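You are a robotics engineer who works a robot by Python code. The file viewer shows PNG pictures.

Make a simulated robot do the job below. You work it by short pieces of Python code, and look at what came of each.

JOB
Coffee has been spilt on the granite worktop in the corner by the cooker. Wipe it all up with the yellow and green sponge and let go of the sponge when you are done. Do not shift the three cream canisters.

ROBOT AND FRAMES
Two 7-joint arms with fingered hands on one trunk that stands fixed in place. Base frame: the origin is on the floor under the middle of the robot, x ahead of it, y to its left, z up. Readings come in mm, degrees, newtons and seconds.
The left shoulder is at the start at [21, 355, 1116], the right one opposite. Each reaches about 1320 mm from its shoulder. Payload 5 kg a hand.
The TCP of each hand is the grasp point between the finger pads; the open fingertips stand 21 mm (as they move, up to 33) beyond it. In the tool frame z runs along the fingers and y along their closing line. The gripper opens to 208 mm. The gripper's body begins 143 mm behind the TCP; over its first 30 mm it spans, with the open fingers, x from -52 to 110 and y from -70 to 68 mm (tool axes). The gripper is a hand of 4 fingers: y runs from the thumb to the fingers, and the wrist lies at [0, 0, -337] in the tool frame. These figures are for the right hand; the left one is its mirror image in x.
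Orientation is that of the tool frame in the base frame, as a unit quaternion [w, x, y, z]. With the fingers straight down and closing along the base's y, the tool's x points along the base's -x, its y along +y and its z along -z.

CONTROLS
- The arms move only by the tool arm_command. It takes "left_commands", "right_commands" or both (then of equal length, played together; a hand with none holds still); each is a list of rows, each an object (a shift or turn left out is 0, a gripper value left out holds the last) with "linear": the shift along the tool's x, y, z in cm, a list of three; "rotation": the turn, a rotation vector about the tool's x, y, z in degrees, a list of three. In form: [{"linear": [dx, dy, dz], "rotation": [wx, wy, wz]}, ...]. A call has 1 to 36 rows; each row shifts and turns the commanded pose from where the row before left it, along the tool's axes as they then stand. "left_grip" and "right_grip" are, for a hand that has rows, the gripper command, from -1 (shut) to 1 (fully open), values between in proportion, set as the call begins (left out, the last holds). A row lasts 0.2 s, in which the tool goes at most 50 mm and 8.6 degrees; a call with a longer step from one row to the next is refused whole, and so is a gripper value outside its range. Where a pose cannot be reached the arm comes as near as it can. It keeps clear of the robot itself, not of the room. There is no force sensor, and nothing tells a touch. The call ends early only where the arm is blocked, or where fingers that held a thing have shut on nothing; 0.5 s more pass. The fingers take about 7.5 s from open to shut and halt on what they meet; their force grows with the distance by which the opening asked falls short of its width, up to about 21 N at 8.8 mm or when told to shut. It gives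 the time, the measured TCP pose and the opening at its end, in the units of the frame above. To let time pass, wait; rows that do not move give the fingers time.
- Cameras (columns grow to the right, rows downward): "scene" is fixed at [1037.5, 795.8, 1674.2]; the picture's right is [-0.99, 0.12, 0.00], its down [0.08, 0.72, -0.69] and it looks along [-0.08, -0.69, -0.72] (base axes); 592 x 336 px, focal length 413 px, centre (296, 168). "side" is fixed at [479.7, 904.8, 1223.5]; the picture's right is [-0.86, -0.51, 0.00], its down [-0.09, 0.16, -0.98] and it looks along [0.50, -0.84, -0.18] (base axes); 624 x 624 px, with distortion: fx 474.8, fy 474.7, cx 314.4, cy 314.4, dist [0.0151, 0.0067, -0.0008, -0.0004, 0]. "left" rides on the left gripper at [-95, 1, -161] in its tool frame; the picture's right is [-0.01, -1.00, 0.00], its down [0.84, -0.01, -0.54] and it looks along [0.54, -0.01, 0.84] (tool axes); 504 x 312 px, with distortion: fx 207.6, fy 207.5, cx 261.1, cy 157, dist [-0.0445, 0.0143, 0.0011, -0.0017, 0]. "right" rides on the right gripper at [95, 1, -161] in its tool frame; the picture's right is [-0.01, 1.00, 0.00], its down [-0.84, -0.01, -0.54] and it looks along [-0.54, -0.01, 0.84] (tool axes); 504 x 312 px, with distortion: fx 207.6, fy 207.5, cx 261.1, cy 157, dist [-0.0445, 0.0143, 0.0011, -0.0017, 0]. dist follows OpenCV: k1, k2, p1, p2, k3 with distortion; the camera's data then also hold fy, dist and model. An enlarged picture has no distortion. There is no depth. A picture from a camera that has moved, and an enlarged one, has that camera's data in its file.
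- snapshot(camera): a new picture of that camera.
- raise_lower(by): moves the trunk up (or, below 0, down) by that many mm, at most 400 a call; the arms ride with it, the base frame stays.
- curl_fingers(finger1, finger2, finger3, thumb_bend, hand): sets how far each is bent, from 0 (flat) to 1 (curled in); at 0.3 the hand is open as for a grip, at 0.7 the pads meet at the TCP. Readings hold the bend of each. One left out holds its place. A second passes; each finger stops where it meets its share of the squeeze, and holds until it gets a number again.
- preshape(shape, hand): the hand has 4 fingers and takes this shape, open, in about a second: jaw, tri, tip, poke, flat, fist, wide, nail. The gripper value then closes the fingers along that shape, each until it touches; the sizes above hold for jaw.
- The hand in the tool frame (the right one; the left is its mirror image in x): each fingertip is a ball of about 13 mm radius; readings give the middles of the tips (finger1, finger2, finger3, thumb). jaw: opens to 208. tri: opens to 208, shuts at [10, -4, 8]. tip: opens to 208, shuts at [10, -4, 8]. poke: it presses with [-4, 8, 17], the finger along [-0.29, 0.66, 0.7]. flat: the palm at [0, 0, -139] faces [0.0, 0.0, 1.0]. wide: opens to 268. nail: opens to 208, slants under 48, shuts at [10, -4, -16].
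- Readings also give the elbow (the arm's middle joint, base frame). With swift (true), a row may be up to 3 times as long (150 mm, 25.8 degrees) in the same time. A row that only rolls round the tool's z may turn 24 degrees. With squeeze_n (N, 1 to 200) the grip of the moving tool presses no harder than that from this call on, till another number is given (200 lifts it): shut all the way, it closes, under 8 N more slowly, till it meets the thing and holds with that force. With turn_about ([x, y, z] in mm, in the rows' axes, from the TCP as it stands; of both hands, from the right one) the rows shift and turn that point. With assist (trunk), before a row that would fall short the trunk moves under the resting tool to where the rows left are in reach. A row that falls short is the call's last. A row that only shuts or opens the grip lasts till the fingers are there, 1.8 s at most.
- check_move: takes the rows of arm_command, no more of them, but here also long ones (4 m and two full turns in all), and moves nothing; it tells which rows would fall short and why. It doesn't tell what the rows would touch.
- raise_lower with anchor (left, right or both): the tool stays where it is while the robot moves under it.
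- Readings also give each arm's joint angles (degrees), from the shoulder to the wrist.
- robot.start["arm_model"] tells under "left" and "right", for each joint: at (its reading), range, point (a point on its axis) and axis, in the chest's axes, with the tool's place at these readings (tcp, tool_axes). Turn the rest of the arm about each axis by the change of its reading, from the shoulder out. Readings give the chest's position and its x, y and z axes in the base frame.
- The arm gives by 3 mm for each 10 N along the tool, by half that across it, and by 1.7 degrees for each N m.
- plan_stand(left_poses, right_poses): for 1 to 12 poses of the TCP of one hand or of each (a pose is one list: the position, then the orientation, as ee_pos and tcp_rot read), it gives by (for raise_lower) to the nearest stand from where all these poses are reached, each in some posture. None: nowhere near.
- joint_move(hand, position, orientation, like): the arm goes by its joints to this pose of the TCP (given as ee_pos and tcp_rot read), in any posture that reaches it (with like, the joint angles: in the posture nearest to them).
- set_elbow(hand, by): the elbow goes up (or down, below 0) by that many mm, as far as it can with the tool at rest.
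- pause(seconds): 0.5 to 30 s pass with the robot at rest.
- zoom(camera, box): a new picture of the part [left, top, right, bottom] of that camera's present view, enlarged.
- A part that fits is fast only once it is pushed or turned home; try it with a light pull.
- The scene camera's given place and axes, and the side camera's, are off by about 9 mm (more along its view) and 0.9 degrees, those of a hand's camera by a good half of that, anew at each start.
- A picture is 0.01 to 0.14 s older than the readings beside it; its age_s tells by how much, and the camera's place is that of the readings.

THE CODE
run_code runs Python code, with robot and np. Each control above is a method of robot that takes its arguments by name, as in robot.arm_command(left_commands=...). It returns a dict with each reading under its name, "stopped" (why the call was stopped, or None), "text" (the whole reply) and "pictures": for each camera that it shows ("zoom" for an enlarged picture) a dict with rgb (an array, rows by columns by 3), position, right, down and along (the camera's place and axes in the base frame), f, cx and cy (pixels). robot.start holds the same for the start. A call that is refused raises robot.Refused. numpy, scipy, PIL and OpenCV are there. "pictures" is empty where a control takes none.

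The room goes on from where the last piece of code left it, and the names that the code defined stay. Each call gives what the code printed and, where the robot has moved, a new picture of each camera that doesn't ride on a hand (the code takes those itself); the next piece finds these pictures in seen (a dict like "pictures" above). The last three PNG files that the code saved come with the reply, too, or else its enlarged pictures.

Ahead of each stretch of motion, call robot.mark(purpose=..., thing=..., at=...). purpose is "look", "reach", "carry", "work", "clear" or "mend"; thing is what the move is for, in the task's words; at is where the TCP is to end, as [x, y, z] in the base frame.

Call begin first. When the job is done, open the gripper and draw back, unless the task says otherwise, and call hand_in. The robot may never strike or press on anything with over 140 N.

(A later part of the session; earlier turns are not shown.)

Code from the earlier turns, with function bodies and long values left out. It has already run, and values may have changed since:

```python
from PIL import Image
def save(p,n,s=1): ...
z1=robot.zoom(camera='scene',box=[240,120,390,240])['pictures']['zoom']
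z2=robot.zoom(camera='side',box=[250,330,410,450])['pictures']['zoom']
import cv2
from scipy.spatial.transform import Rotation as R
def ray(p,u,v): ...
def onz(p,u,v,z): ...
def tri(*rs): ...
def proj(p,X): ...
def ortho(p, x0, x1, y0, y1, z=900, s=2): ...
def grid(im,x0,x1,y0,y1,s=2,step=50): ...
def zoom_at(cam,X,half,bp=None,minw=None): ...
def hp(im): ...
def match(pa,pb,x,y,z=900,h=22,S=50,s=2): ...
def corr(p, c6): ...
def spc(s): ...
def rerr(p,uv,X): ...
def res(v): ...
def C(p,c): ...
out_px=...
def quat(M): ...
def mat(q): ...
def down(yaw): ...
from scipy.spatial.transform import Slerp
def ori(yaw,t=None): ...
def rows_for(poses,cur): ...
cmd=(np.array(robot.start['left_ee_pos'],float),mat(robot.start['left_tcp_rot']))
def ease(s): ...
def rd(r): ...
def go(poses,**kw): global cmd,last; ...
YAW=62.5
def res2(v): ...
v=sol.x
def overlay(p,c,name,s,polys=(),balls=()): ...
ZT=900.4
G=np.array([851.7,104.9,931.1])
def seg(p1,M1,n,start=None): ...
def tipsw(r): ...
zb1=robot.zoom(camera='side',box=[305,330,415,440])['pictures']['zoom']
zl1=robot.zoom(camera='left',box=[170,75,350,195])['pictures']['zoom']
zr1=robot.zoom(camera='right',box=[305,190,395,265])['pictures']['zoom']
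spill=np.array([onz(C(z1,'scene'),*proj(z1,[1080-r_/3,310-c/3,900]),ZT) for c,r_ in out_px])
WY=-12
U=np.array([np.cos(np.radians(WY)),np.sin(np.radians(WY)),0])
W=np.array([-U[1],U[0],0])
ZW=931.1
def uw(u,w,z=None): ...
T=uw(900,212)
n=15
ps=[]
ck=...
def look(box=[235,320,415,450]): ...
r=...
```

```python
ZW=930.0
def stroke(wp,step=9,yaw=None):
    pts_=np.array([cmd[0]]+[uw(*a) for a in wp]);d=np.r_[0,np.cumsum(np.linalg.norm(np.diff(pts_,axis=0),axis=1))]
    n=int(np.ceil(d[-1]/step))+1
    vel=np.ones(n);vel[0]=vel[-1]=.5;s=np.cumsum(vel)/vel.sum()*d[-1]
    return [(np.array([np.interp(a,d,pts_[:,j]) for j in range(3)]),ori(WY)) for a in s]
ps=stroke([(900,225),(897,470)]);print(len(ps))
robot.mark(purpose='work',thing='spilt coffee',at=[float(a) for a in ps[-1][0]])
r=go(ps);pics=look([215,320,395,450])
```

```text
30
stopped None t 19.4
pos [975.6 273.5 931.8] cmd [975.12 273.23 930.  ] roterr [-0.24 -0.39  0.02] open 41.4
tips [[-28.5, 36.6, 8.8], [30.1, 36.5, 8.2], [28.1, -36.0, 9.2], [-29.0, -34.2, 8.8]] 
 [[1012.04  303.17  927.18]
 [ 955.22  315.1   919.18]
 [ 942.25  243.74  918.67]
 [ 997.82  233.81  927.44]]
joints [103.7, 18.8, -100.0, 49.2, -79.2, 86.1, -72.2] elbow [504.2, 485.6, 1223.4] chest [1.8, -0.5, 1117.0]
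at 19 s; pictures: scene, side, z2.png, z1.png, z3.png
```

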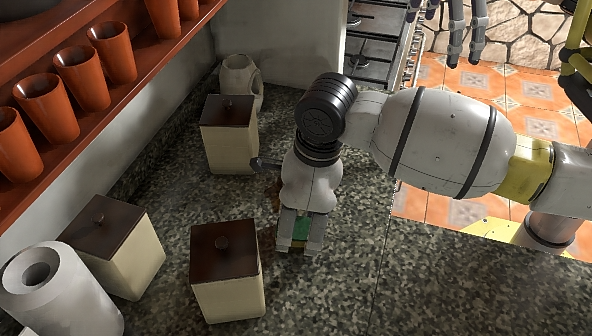

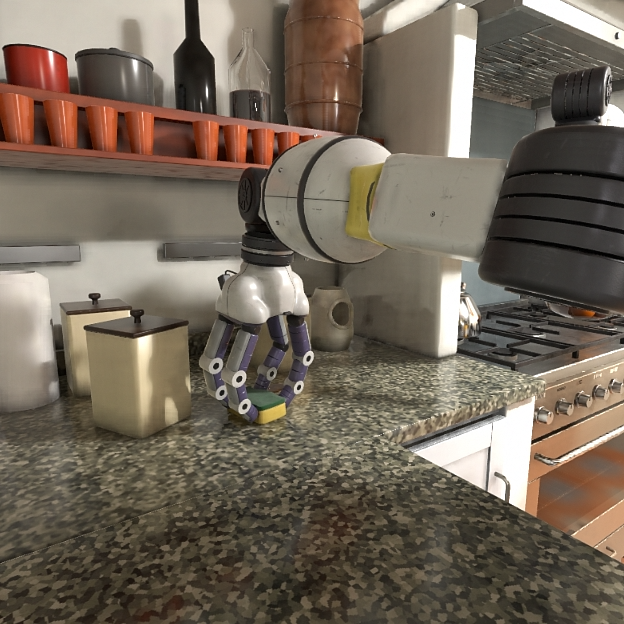

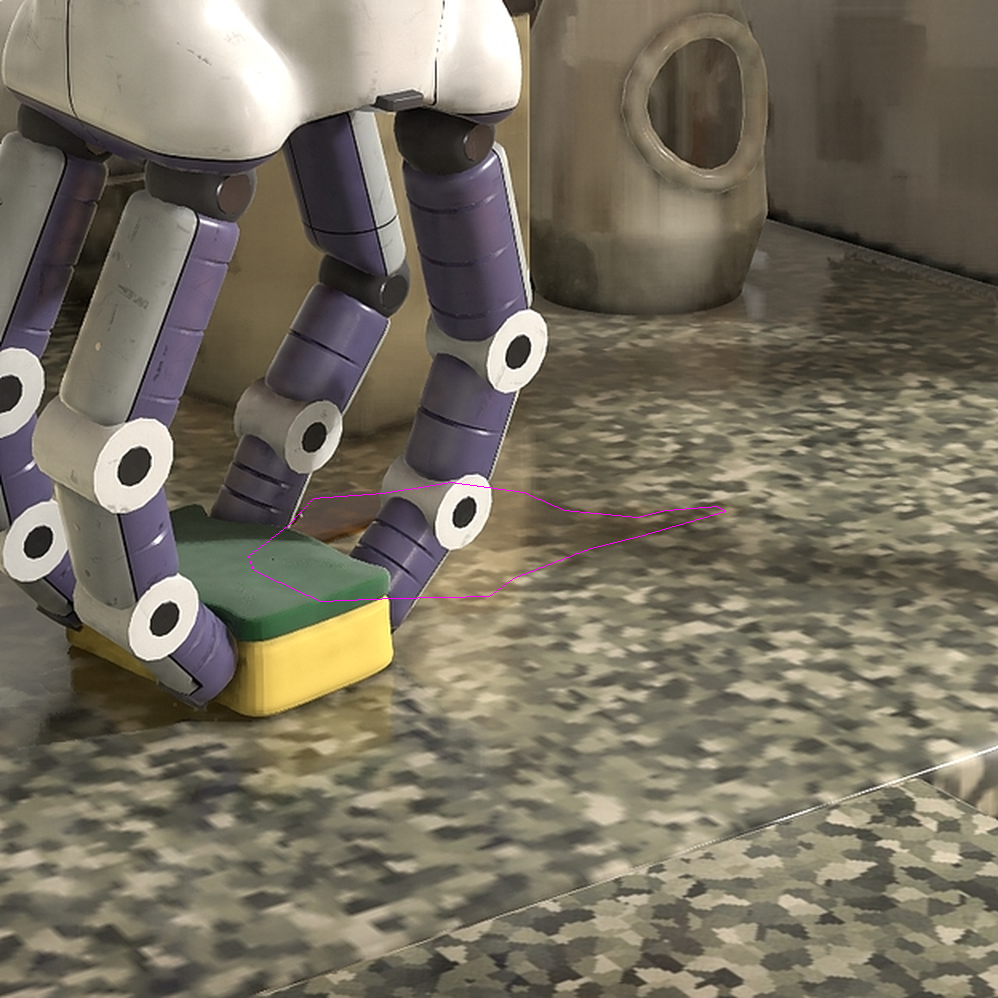

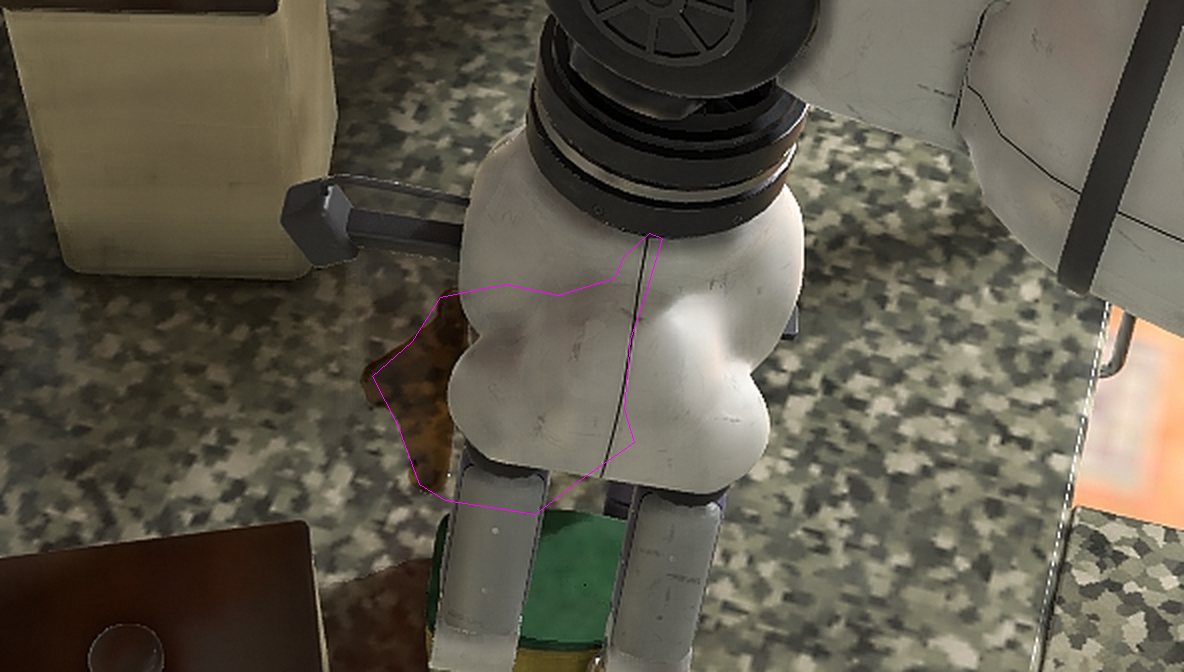

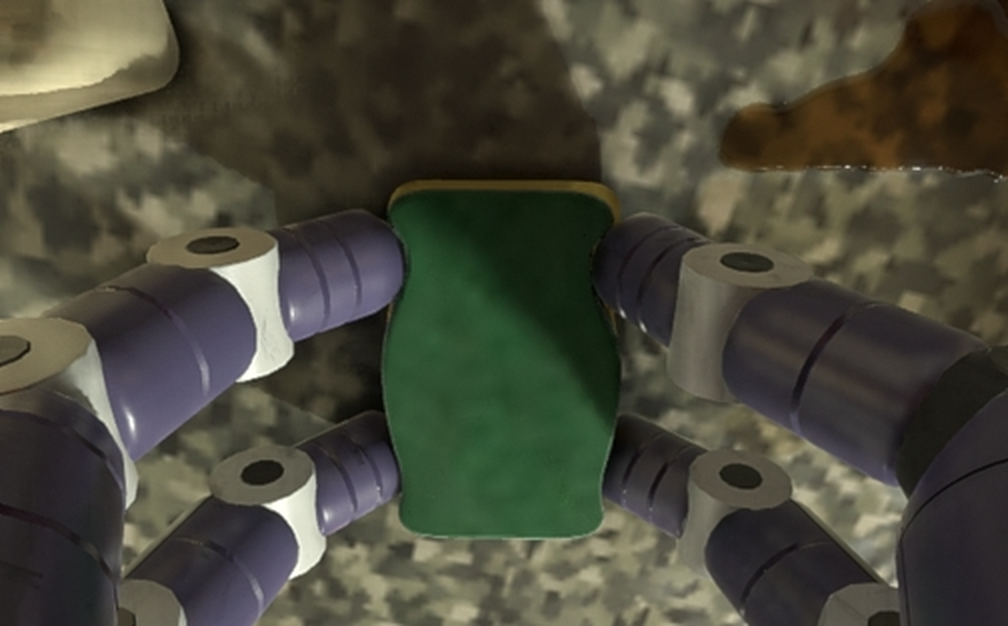

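```python
from scipy.interpolate import PchipInterpolator
f=PchipInterpolator([245,290,330,355,380,412,440,470],[915,941,958,960,957,936,912,897])
ps=stroke([(float(f(w)),w) for w in np.arange(465,244,-5)]);print(len(ps))
ck=robot.check_move(left_commands=rows_for(ps,cmd))['text'];print(ck)
if 'every row' in ck:
    robot.mark(purpose='work',thing='spilt coffee',at=[float(a) for a in ps[-1][0]])
    r=go(ps);pics=look([215,320,395,450])
```

```text
30
every row is in reach
left fingertips at the last pose, as now bent (base frame): [[983.0, 79.0, 926.0], [927.0, 91.0, 918.0], [912.0, 20.0, 918.0], [969.0, 10.0, 926.0]]
stopped None t 25.8
pos [945.6  49.1 930.2] cmd [945.94  49.41 930.  ] roterr [ 0.2  -0.44  0.28] open 41.5
tips [[-28.5, 36.6, 8.8], [30.1, 36.5, 8.2], [28.1, -36.0, 9.2], [-30.3, -33.8, 8.9]] 
 [[981.9   78.97 925.83]
 [925.04  90.71 917.88]
 [912.39  19.29 916.82]
 [969.36   9.67 925.65]]
joints [104.0, 2.1, -100.9, 43.7, -77.5, 85.6, -61.1] elbow [519.3, 338.3, 1230.7] chest [1.8, -0.5, 1117.2]
at 26 s; pictures: scene, side, z2.png, z1.png, z3.png
```

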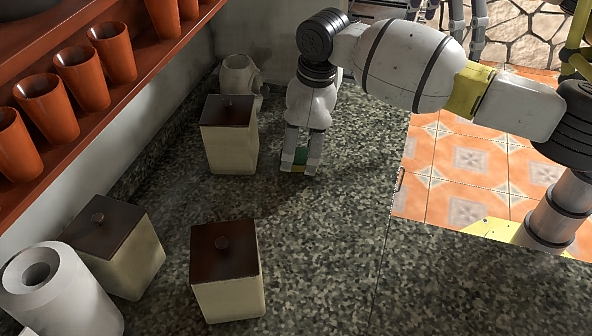

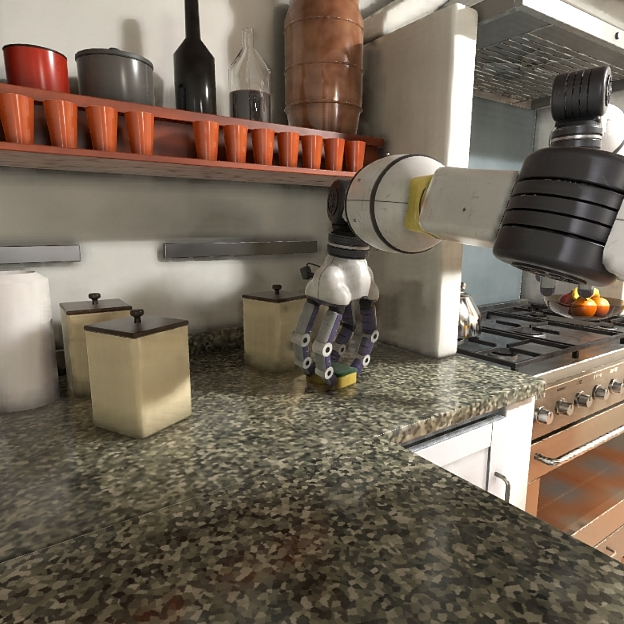

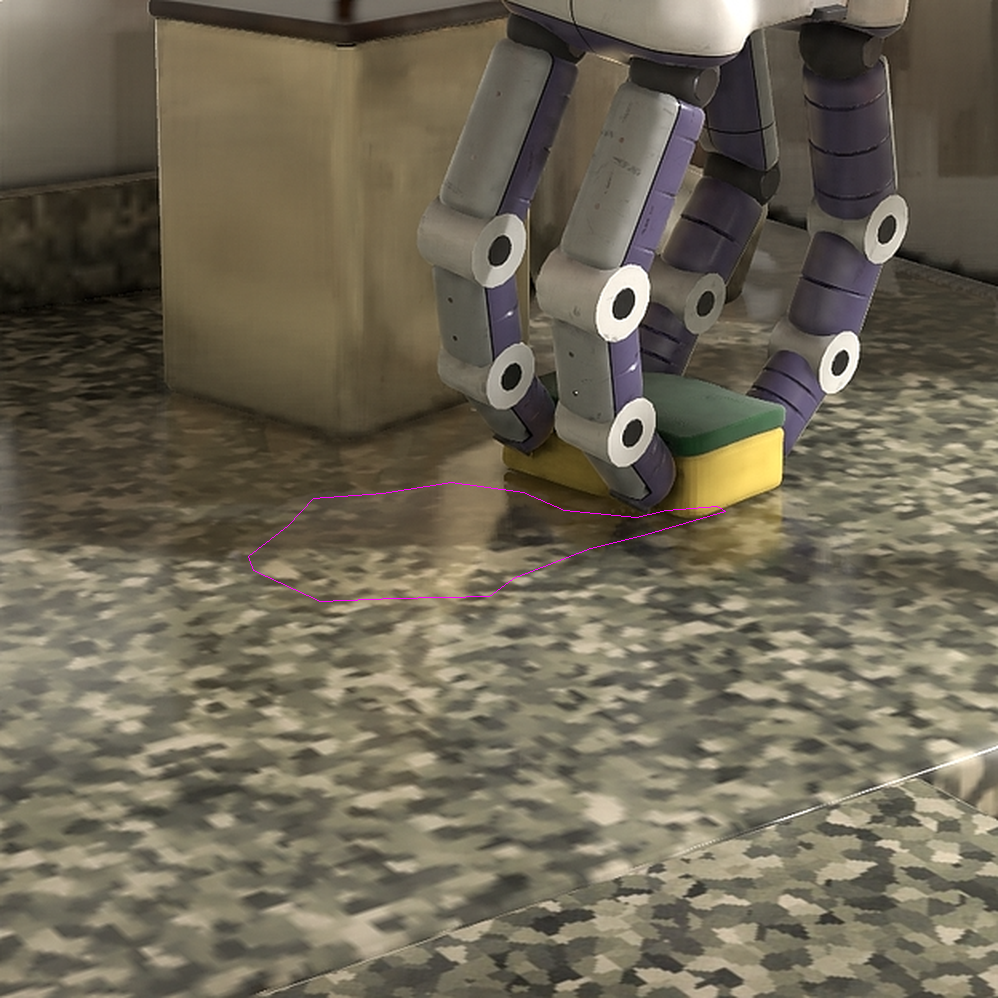

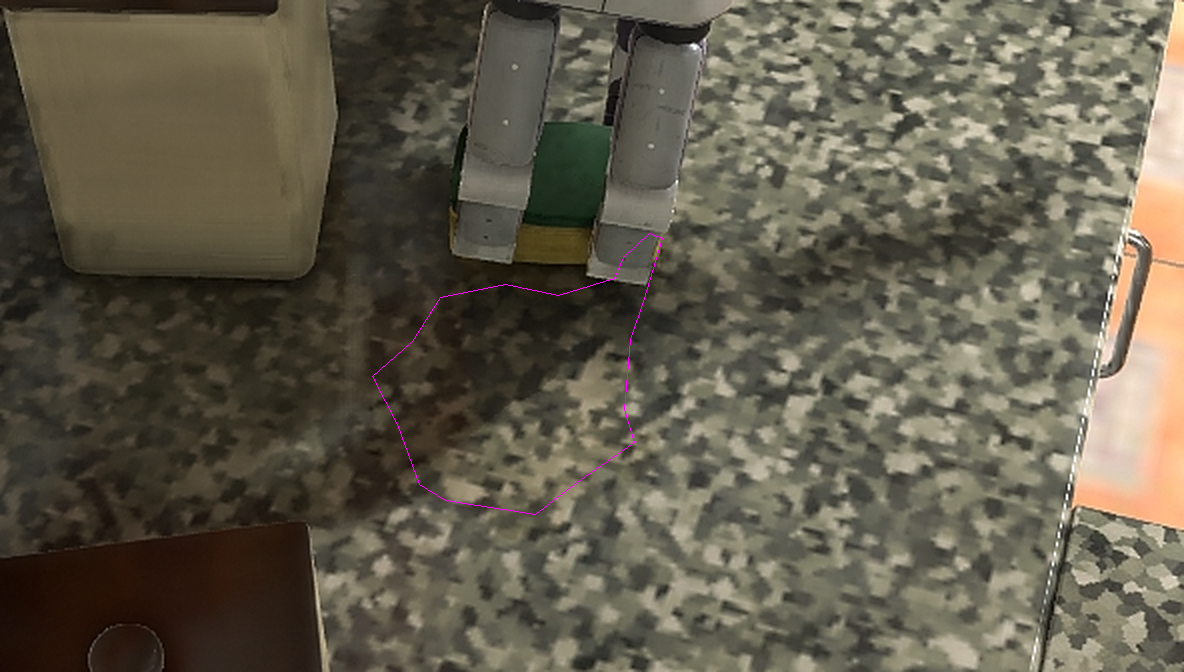

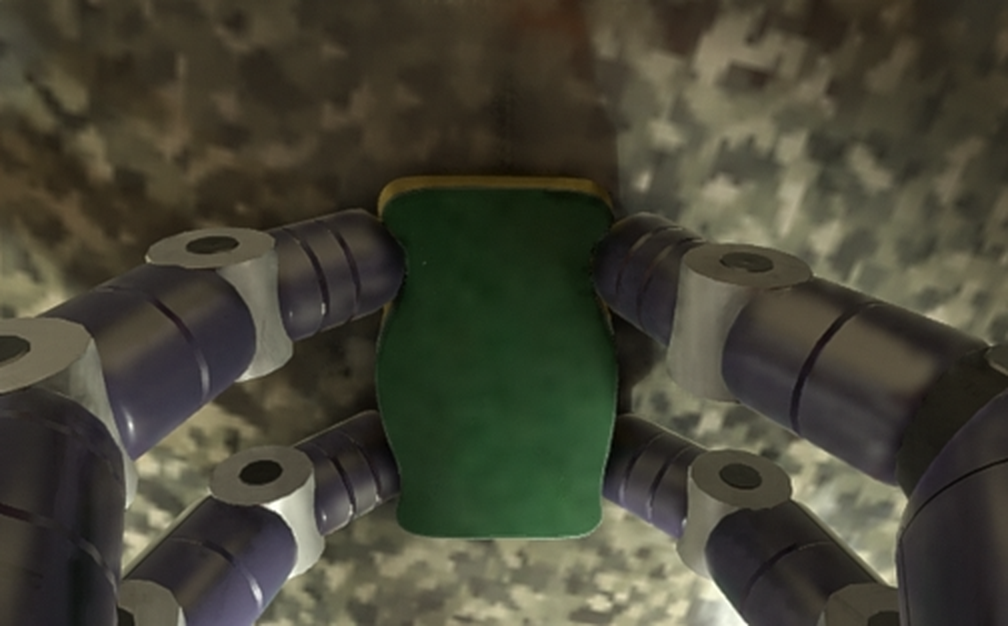

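```python
def inspect(lbox=None):
    a=robot.zoom(camera='scene',box=[240,150,345,240])['pictures']['zoom']
    b=robot.zoom(camera='side',box=[240,345,350,440])['pictures']['zoom']
    c=robot.zoom(camera='right',box=[300,205,390,280])['pictures']['zoom']
    d=robot.zoom(camera='left',box=lbox or [40,0,280,190])['pictures']['zoom']
    bx=(860,1080,20,290)
    ims=[]
    for p,cn in((a,'scene'),(b,'side'),(c,'right'),(d,'left')):
        im=ortho(C(p,cn),*bx,z=ZT,s=2.5);im=(255*(im/255.)**0.7).astype(np.uint8)
        for X in spill: cv2.circle(im,(int((bx[3]-X[1])*2.5),int((bx[1]-X[0])*2.5)),2,(255,0,255),-1)
        ims.append(im)
    Image.fromarray(np.vstack([np.hstack(ims[:2]),np.hstack(ims[2:])])).save('o1.png')
    save(a,'z1.png',2);save(b,'z2.png',1.6)
    return a,b,c,d
ins=inspect()
```

```text
at 26 s; pictures: o1.png, z1.png, z2.png
```

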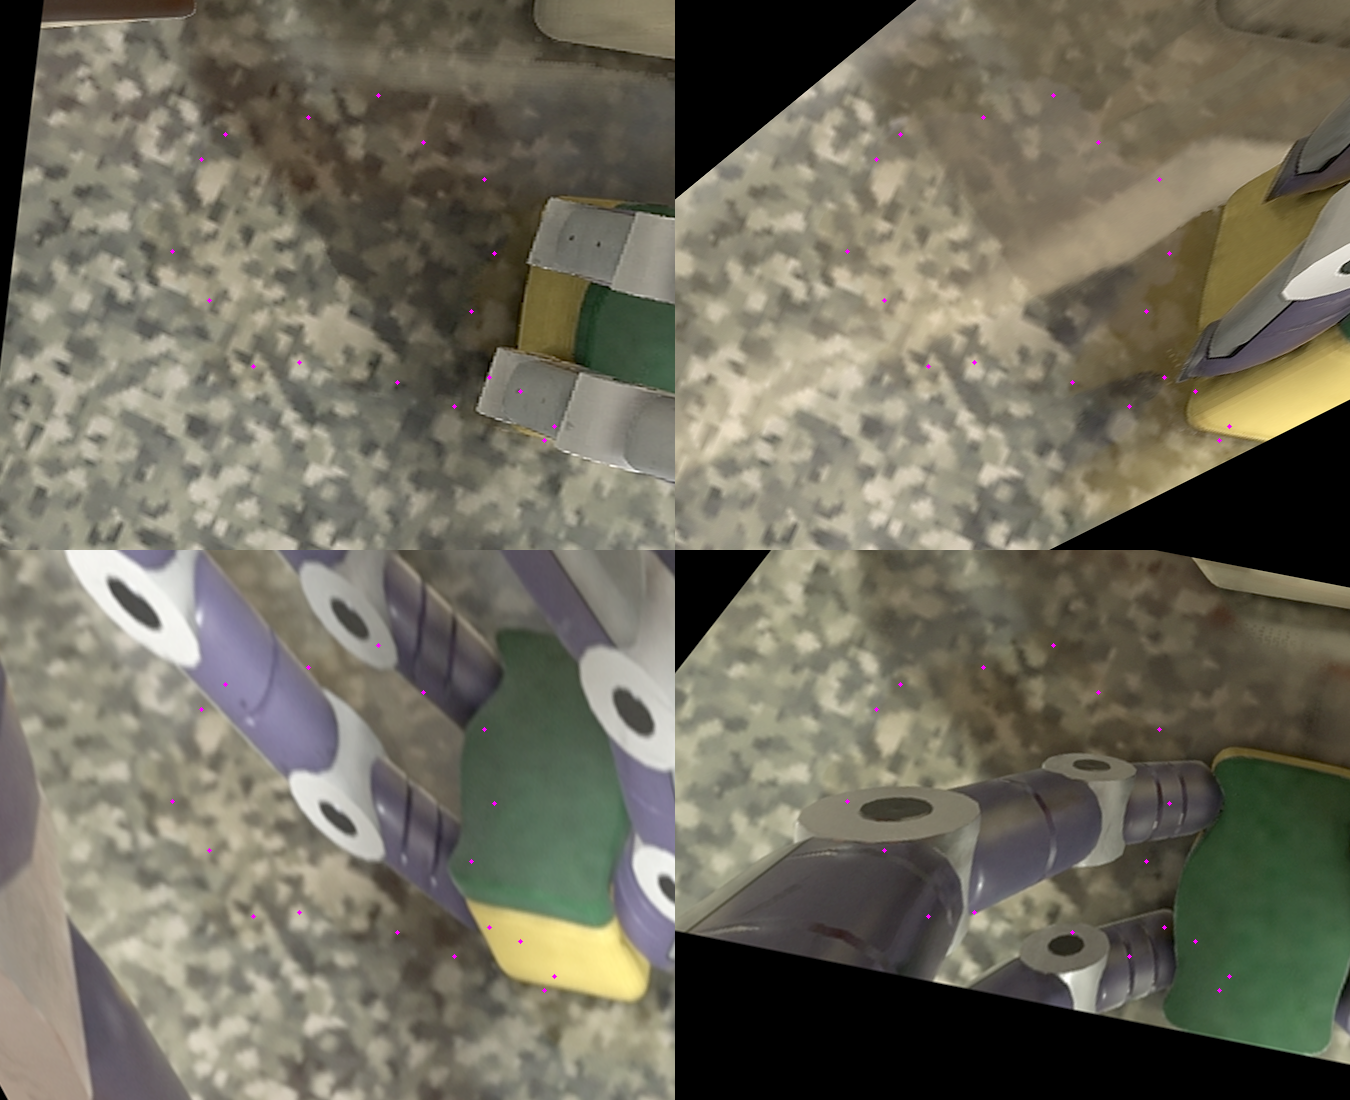

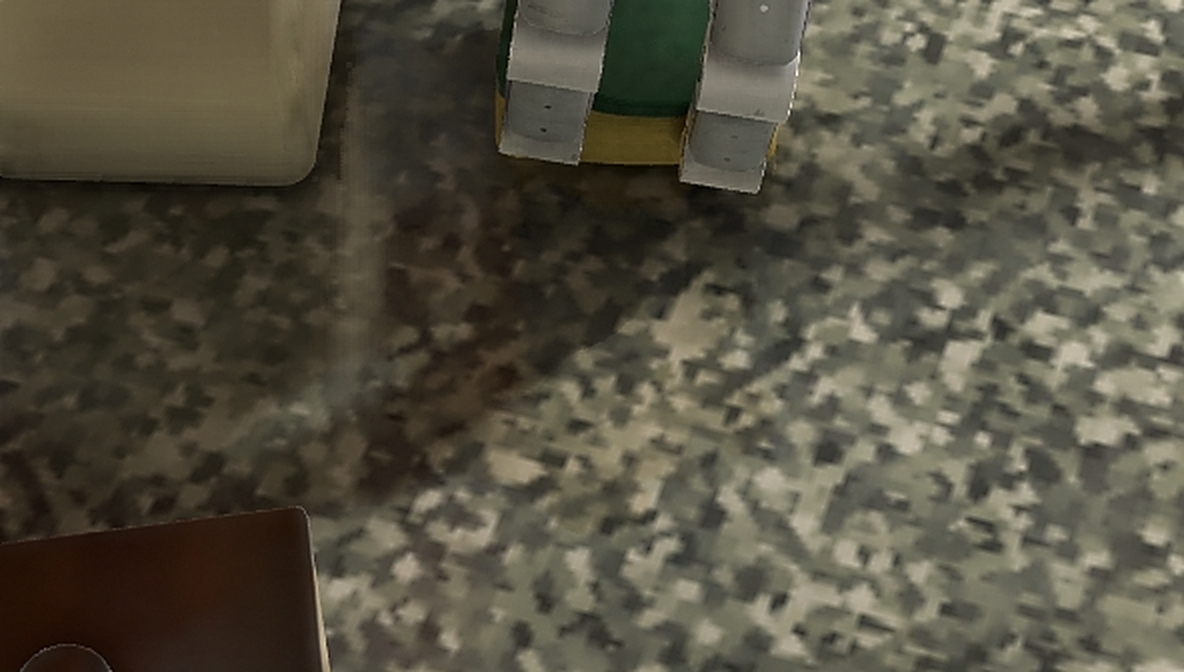

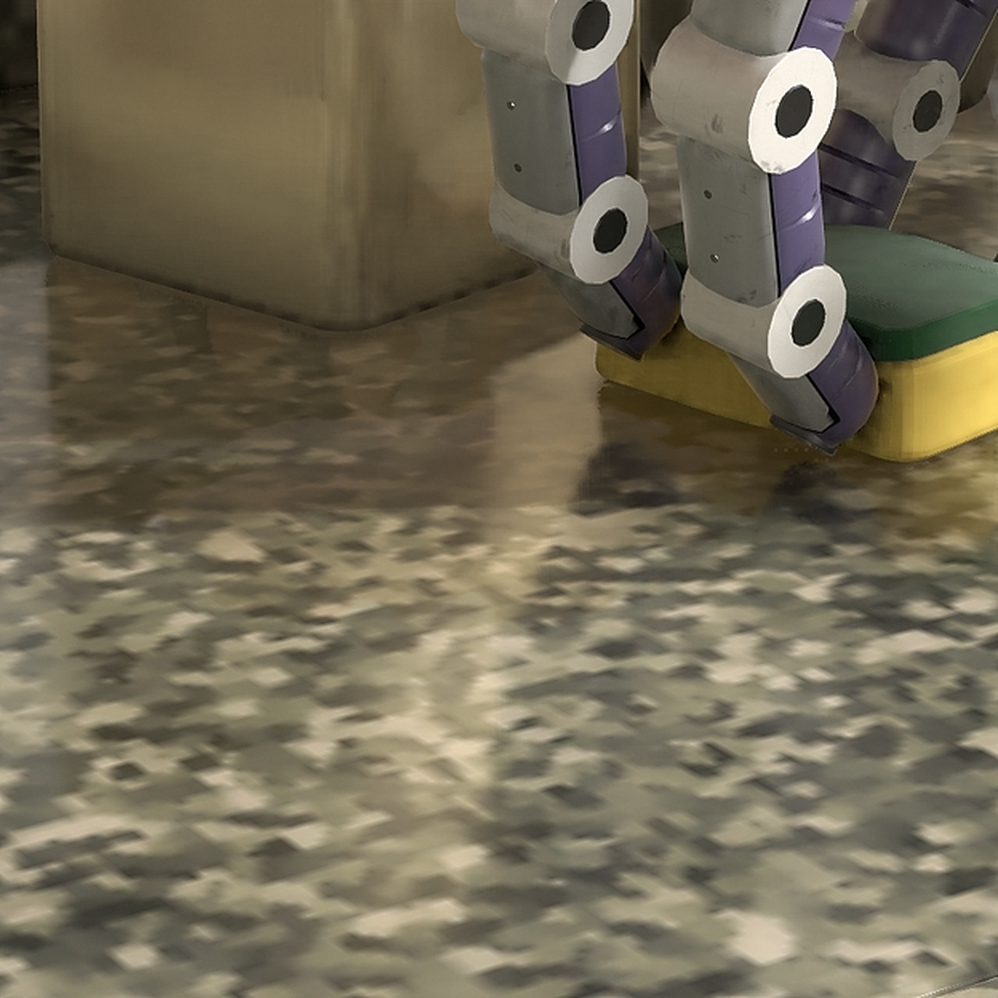

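```python
def chroma(p,cn,bx=(840,1100,0,300),s=2):
    im=ortho(C(p,cn),*bx,z=ZT,s=s).astype(np.float32)
    b=cv2.GaussianBlur(im,(0,0),3*s/2)+2
    return np.log(b[...,0]/b[...,1]),np.log(b[...,1]/b[...,2]),im
def cmap(a,lo,hi,bx=(840,1100,0,300),s=2):
    im=cv2.applyColorMap(np.clip((a-lo)/(hi-lo)*255,0,255).astype(np.uint8),cv2.COLORMAP_TURBO)[...,::-1].copy()
    cv2.polylines(im,[np.array([((bx[3]-X[1])*s,(bx[1]-X[0])*s) for X in spill]).astype(np.int32)],True,(255,255,255),1)
    return im
a0=chroma(z1,'scene');a1=chroma(ins[0],'scene');b1=chroma(ins[1],'side');d1=chroma(ins[3],'left')
Image.fromarray(np.vstack([np.hstack([cmap(a0[0],-.08,.3),cmap(a1[0],-.08,.3)]),np.hstack([cmap(b1[0],-.08,.3),cmap(a1[1],0,.5)])])).save('o1.png')
```

```text
at 26 s; pictures: o1.png
```

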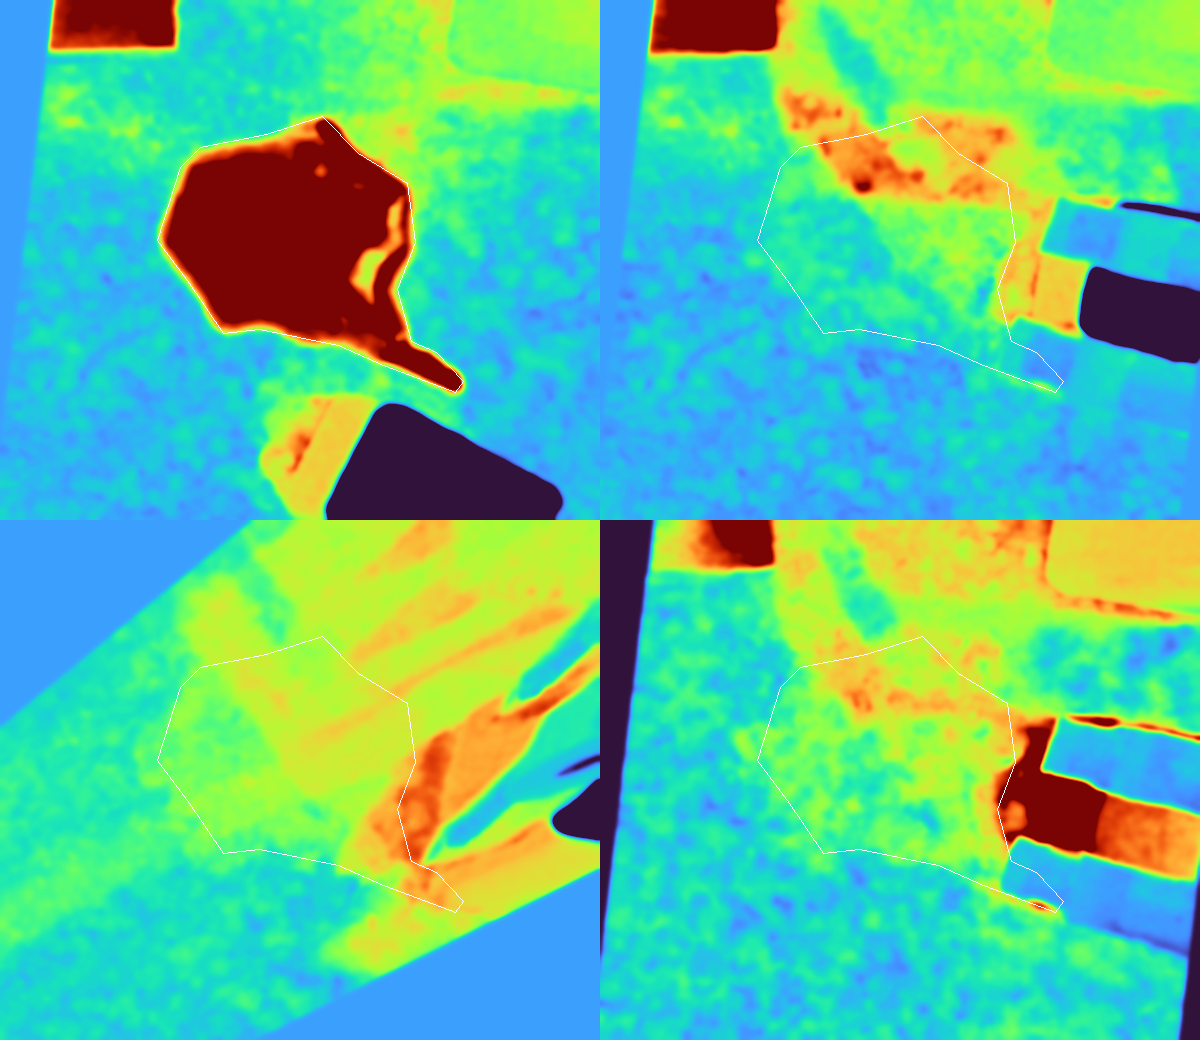

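```python
def loop(step=9):
    ps=stroke([(904,250),(899,262),(897,290),(897,465)],step)
    robot.mark(purpose='work',thing='spilt coffee',at=[float(a) for a in ps[-1][0]])
    r=go(ps)
    if r['stopped']: return r
    ps=stroke([(float(f(w)),w) for w in np.arange(460,244,-5)],step)
    robot.mark(purpose='work',thing='spilt coffee',at=[float(a) for a in ps[-1][0]])
    return go(ps)
r=loop()
ins2=inspect()
a2=chroma(ins2[0],'scene')
def ratio(p,q,cn):
    A_=cv2.GaussianBlur(chroma(p,cn)[2],(0,0),3)+2;B_=cv2.GaussianBlur(chroma(q,cn)[2],(0,0),3)+2
    return np.log(A_[...,0]/A_[...,2])-np.log(B_[...,0]/B_[...,2])
Image.fromarray(np.vstack([np.hstack([cmap(a1[0]+a1[1],0,.6),cmap(a2[0]+a2[1],0,.6)]),np.hstack([cmap(ratio(ins[0],ins2[0],'scene'),-.1,.2),cmap(ratio(ins[1],ins2[1],'side'),-.1,.2)])])).save('o2.png')
Image.open('o1.png').save('o3.png');save(ins2[0],'z4.png',2)
```

```text
stopped None t 31.4
pos [974.2 268.5 931.8] cmd [974.08 268.34 930.  ] roterr [-0.24 -0.28  0.13] open 41.5
tips [[-28.5, 36.6, 8.8], [30.1, 36.5, 8.2], [28.1, -36.0, 9.2], [-30.3, -33.8, 8.9]] 
 [[1010.57  298.24  927.11]
 [ 953.71  310.06  919.22]
 [ 940.88  238.68  918.74]
 [ 997.85  228.98  927.48]]
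joints [103.7, 18.7, -100.2, 49.6, -79.0, 86.0, -71.7] elbow [503.5, 484.6, 1227.5] chest [1.8, -0.7, 1117.2]
stopped None t 37.7
pos [946.8  51.9 930.3] cmd [945.94  49.41 930.  ] roterr [-0.12 -0.18  0.25] open 41.5
tips [[-28.5, 36.6, 8.8], [30.1, 36.5, 8.2], [28.1, -36.0, 9.2], [-30.3, -33.8, 8.9]] 
 [[983.1   81.73 925.6 ]
 [926.2   93.45 917.84]
 [913.52  22.03 917.24]
 [970.52  12.44 925.86]]
joints [104.0, 2.1, -100.8, 43.3, -77.2, 85.8, -61.4] elbow [519.9, 338.6, 1231.6] chest [1.8, -0.6, 1117.1]
at 38 s; pictures: scene, side, o2.png, o3.png, z4.png
```

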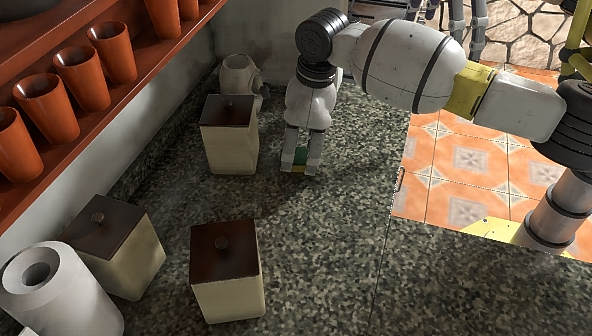

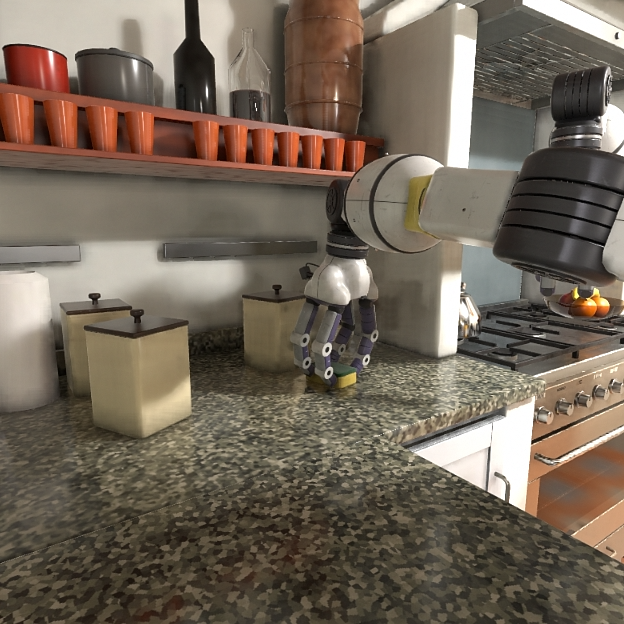

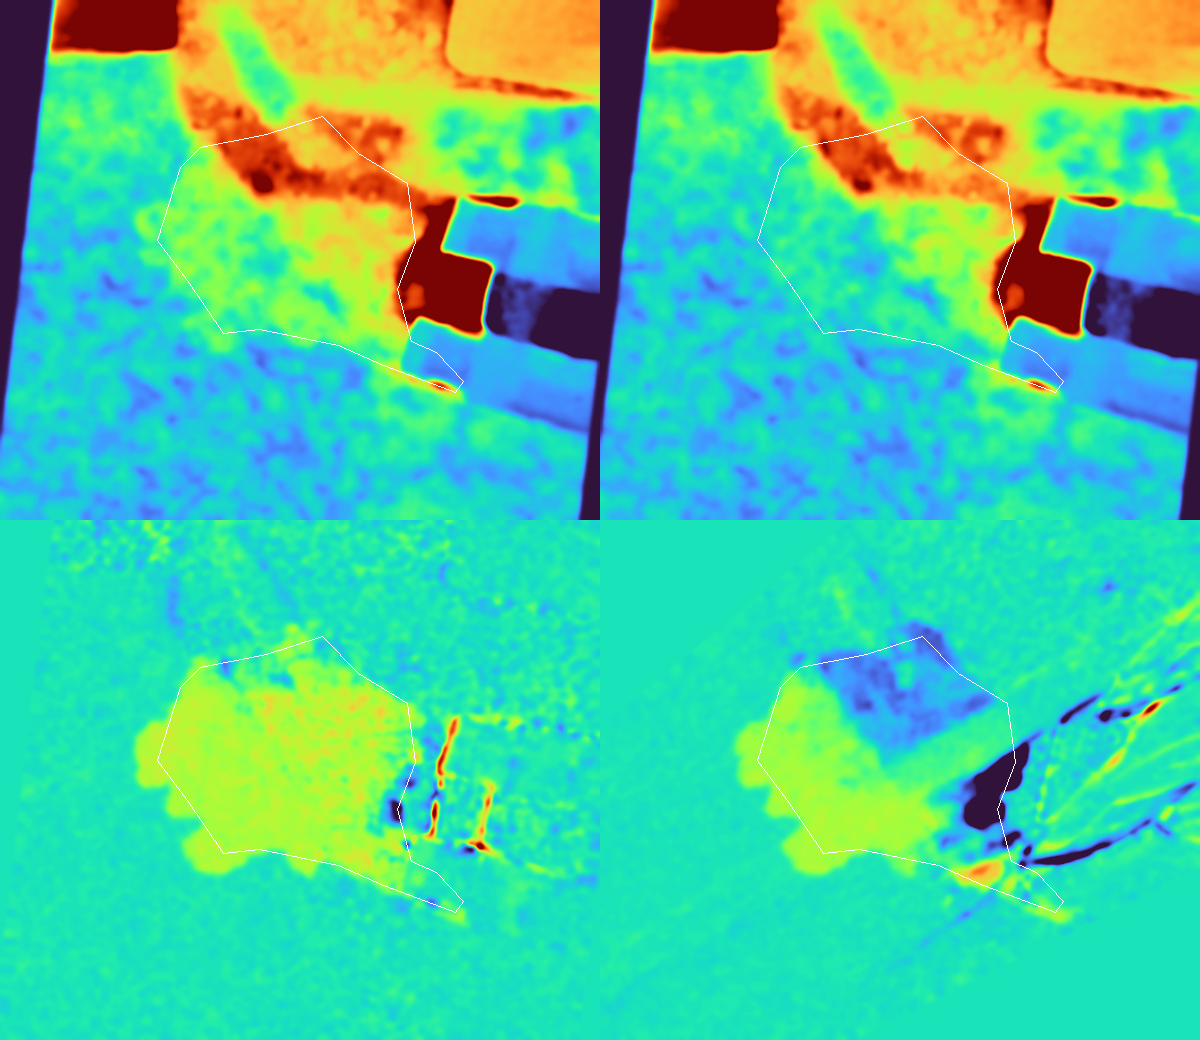

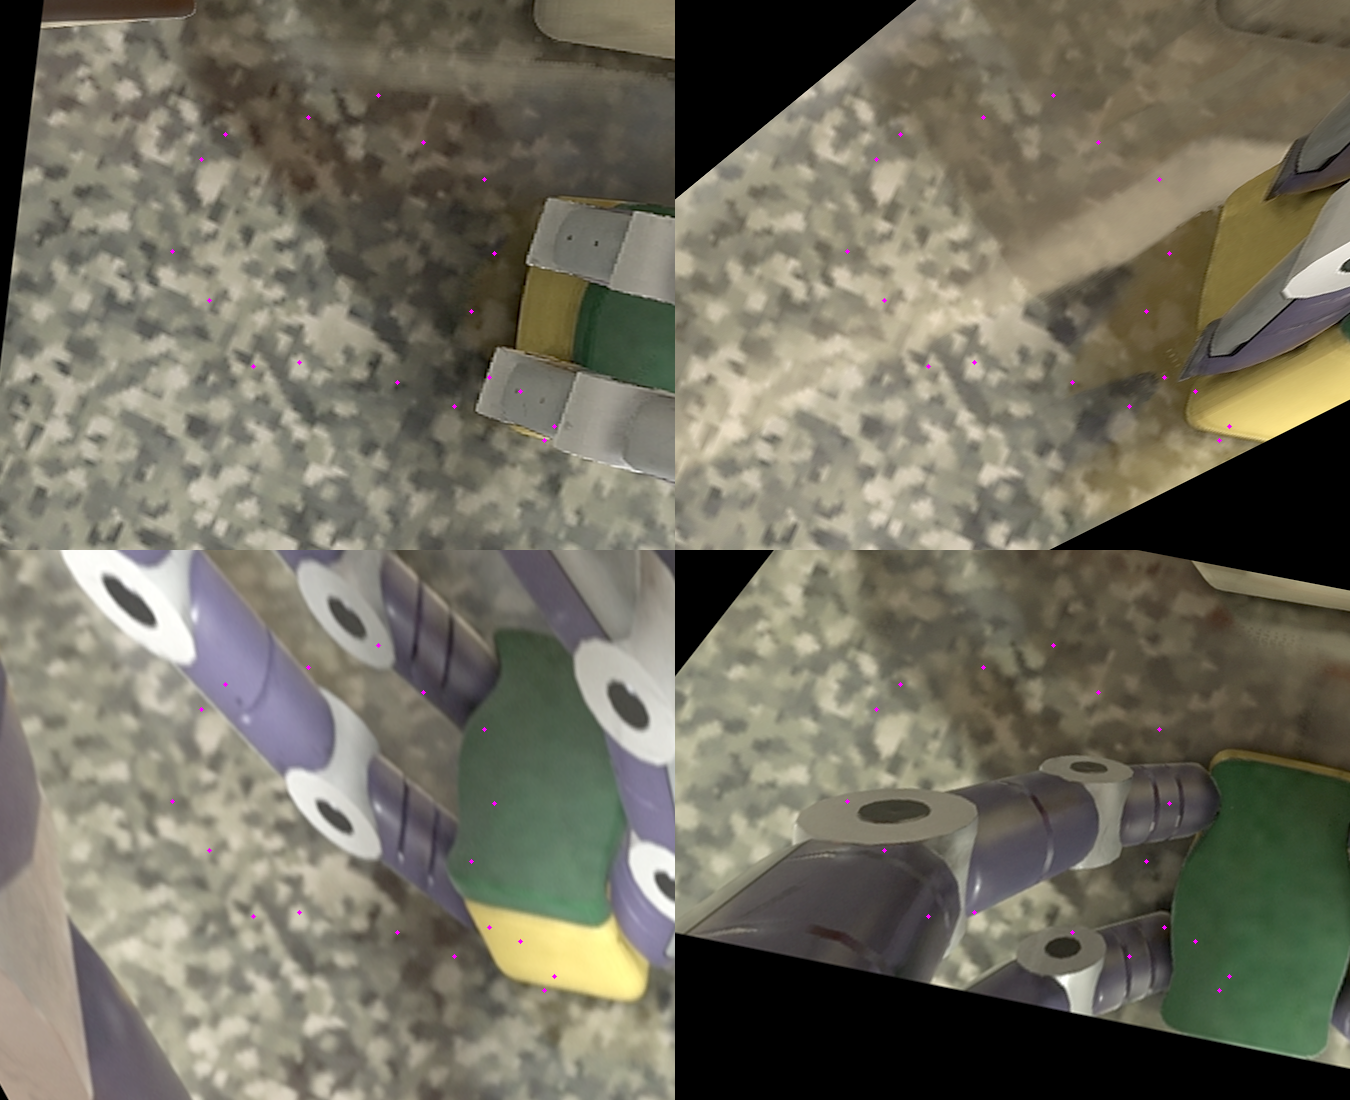

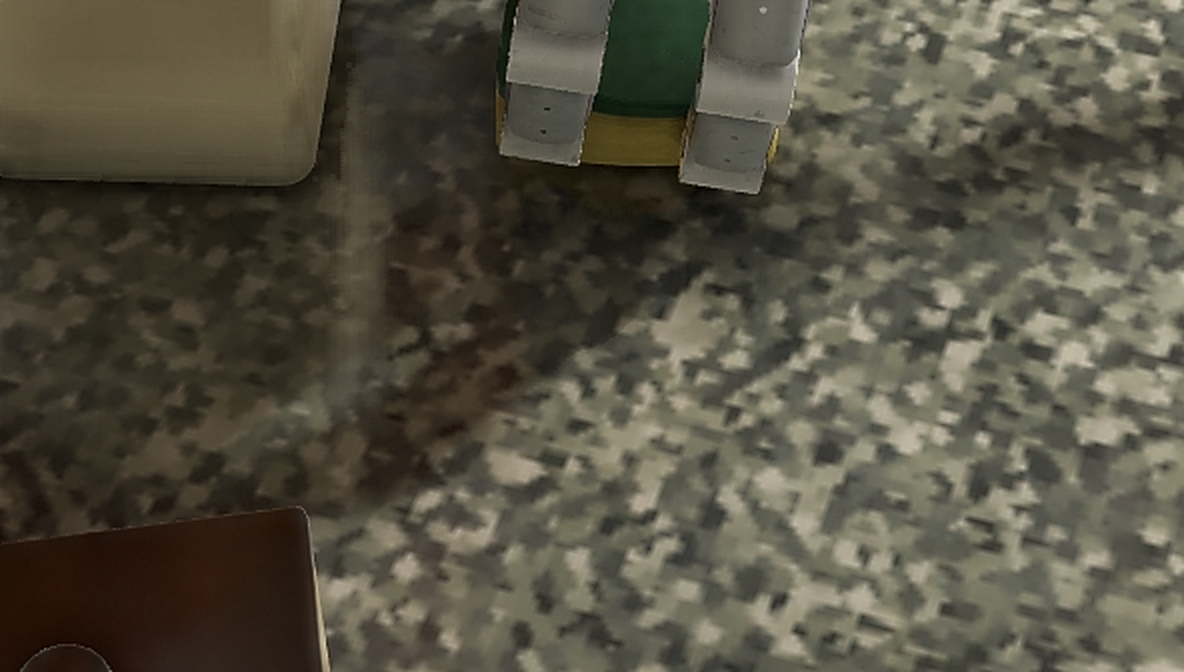

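```python
zn=robot.zoom(camera='scene',box=[240,120,390,240])['pictures']['zoom']
zn2=robot.zoom(camera='side',box=[250,330,410,450])['pictures']['zoom']
R1=ratio(ins[0],z1,'scene');R2=ratio(zn,z1,'scene')
S1=ratio(ins[1],z2,'side');S2=ratio(zn2,z2,'side')
for nm,(r_,c) in {'lobe1':(225,146),'lobe2':(338,210),'lobe3':(288,176),'dry':(300,120),'dry2':(380,200)}.items():
    print(nm,[round(float(M[r_-4:r_+5,c-4:c+5].mean()),3) for M in (R1,R2,S1,S2)])
Image.fromarray(np.vstack([np.hstack([cmap(R1,-.1,.2),cmap(R2,-.1,.2)]),np.hstack([cmap(S1,-.1,.2),cmap(S2,-.1,.2)])])).save('o2.png')
```

```text
lobe1 [0.077, 0.023, 0.067, 0.018]
lobe2 [0.074, 0.016, 0.019, -0.039]
lobe3 [0.066, 0.012, 0.071, 0.022]
dry [-0.018, -0.015, -0.001, -0.007]
dry2 [-0.007, -0.011, -0.042, -0.044]
at 38 s; pictures: o2.png
```

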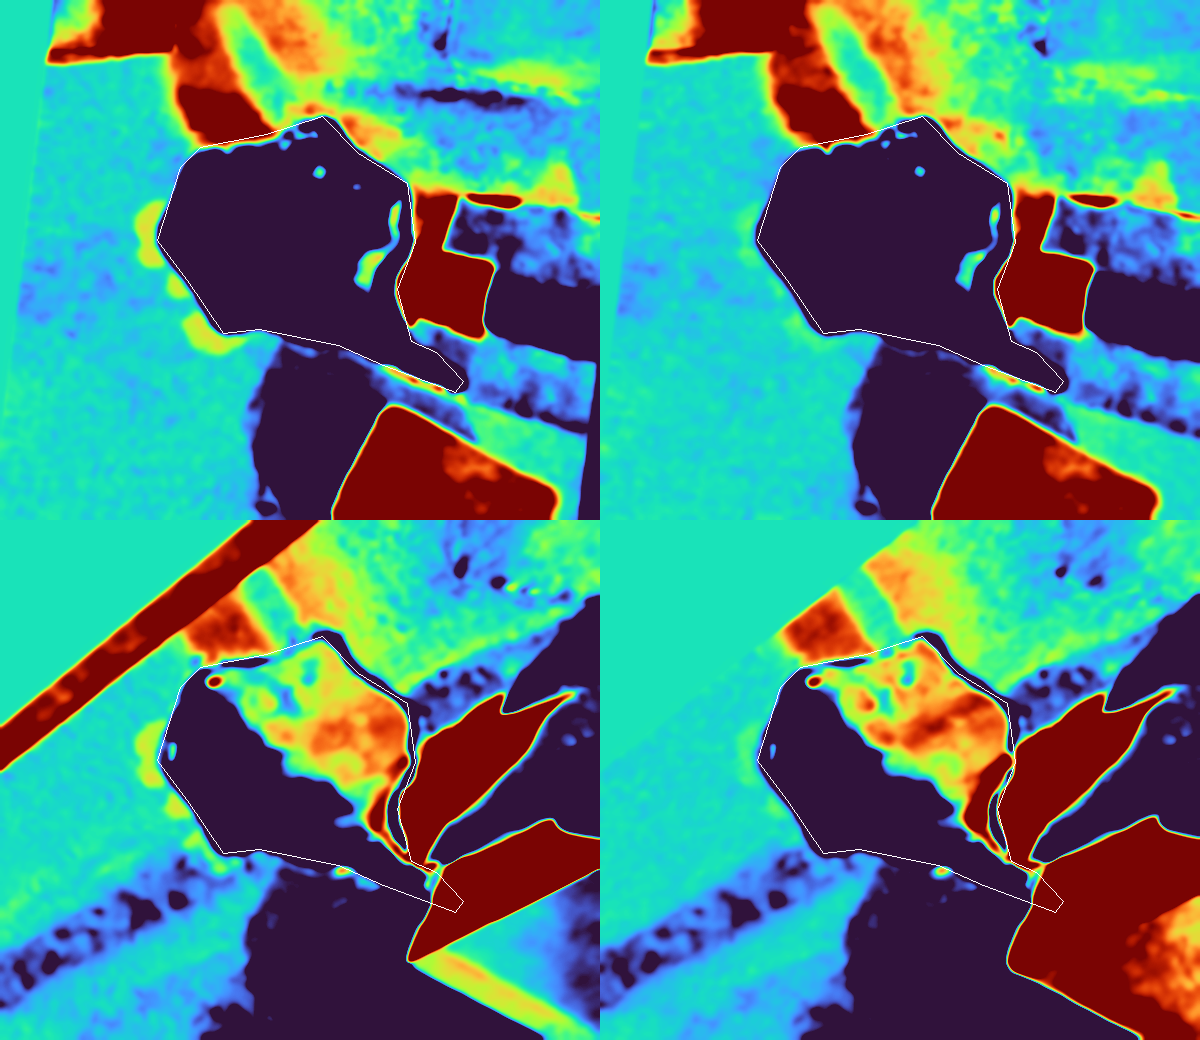

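```python
T=np.array([851.7,104.9,932.5]);n=15;ps=[]
for k in range(1,n+1):
    t=k/n;s=ease(np.clip((t-0.04)/0.92,0,1))
    p=cmd[0]+(T-cmd[0])*s;p[2]+=22*np.sin(np.pi*t)**0.8 if k<n else 0
    ps.append((p,ori(WY+(YAW-WY)*s)))
robot.mark(purpose='carry',thing='yellow and green sponge',at=[float(a) for a in T])
r=go(ps)
ins3=inspect([220,0,440,200])
save(ins3[3],'z3.png',2)
```

```text
stopped None t 41.1
pos [851.9 103.8 933.8] cmd [851.7 104.9 932.5] roterr [0.02 0.36 0.06] open 41.4
tips [[-28.5, 36.6, 8.8], [30.1, 36.5, 8.2], [28.1, -36.0, 9.2], [-30.3, -33.8, 8.9]] 
 [[832.96 146.8  929.18]
 [806.22  95.18 921.78]
 [871.53  63.66 920.64]
 [896.26 115.96 928.93]]
joints [109.6, 9.4, -106.4, 62.9, -74.3, 90.9, 22.9] elbow [505.8, 402.2, 1277.2] chest [1.8, -0.6, 1117.1]
at 41 s; pictures: scene, side, z1.png, z2.png, z3.png
```

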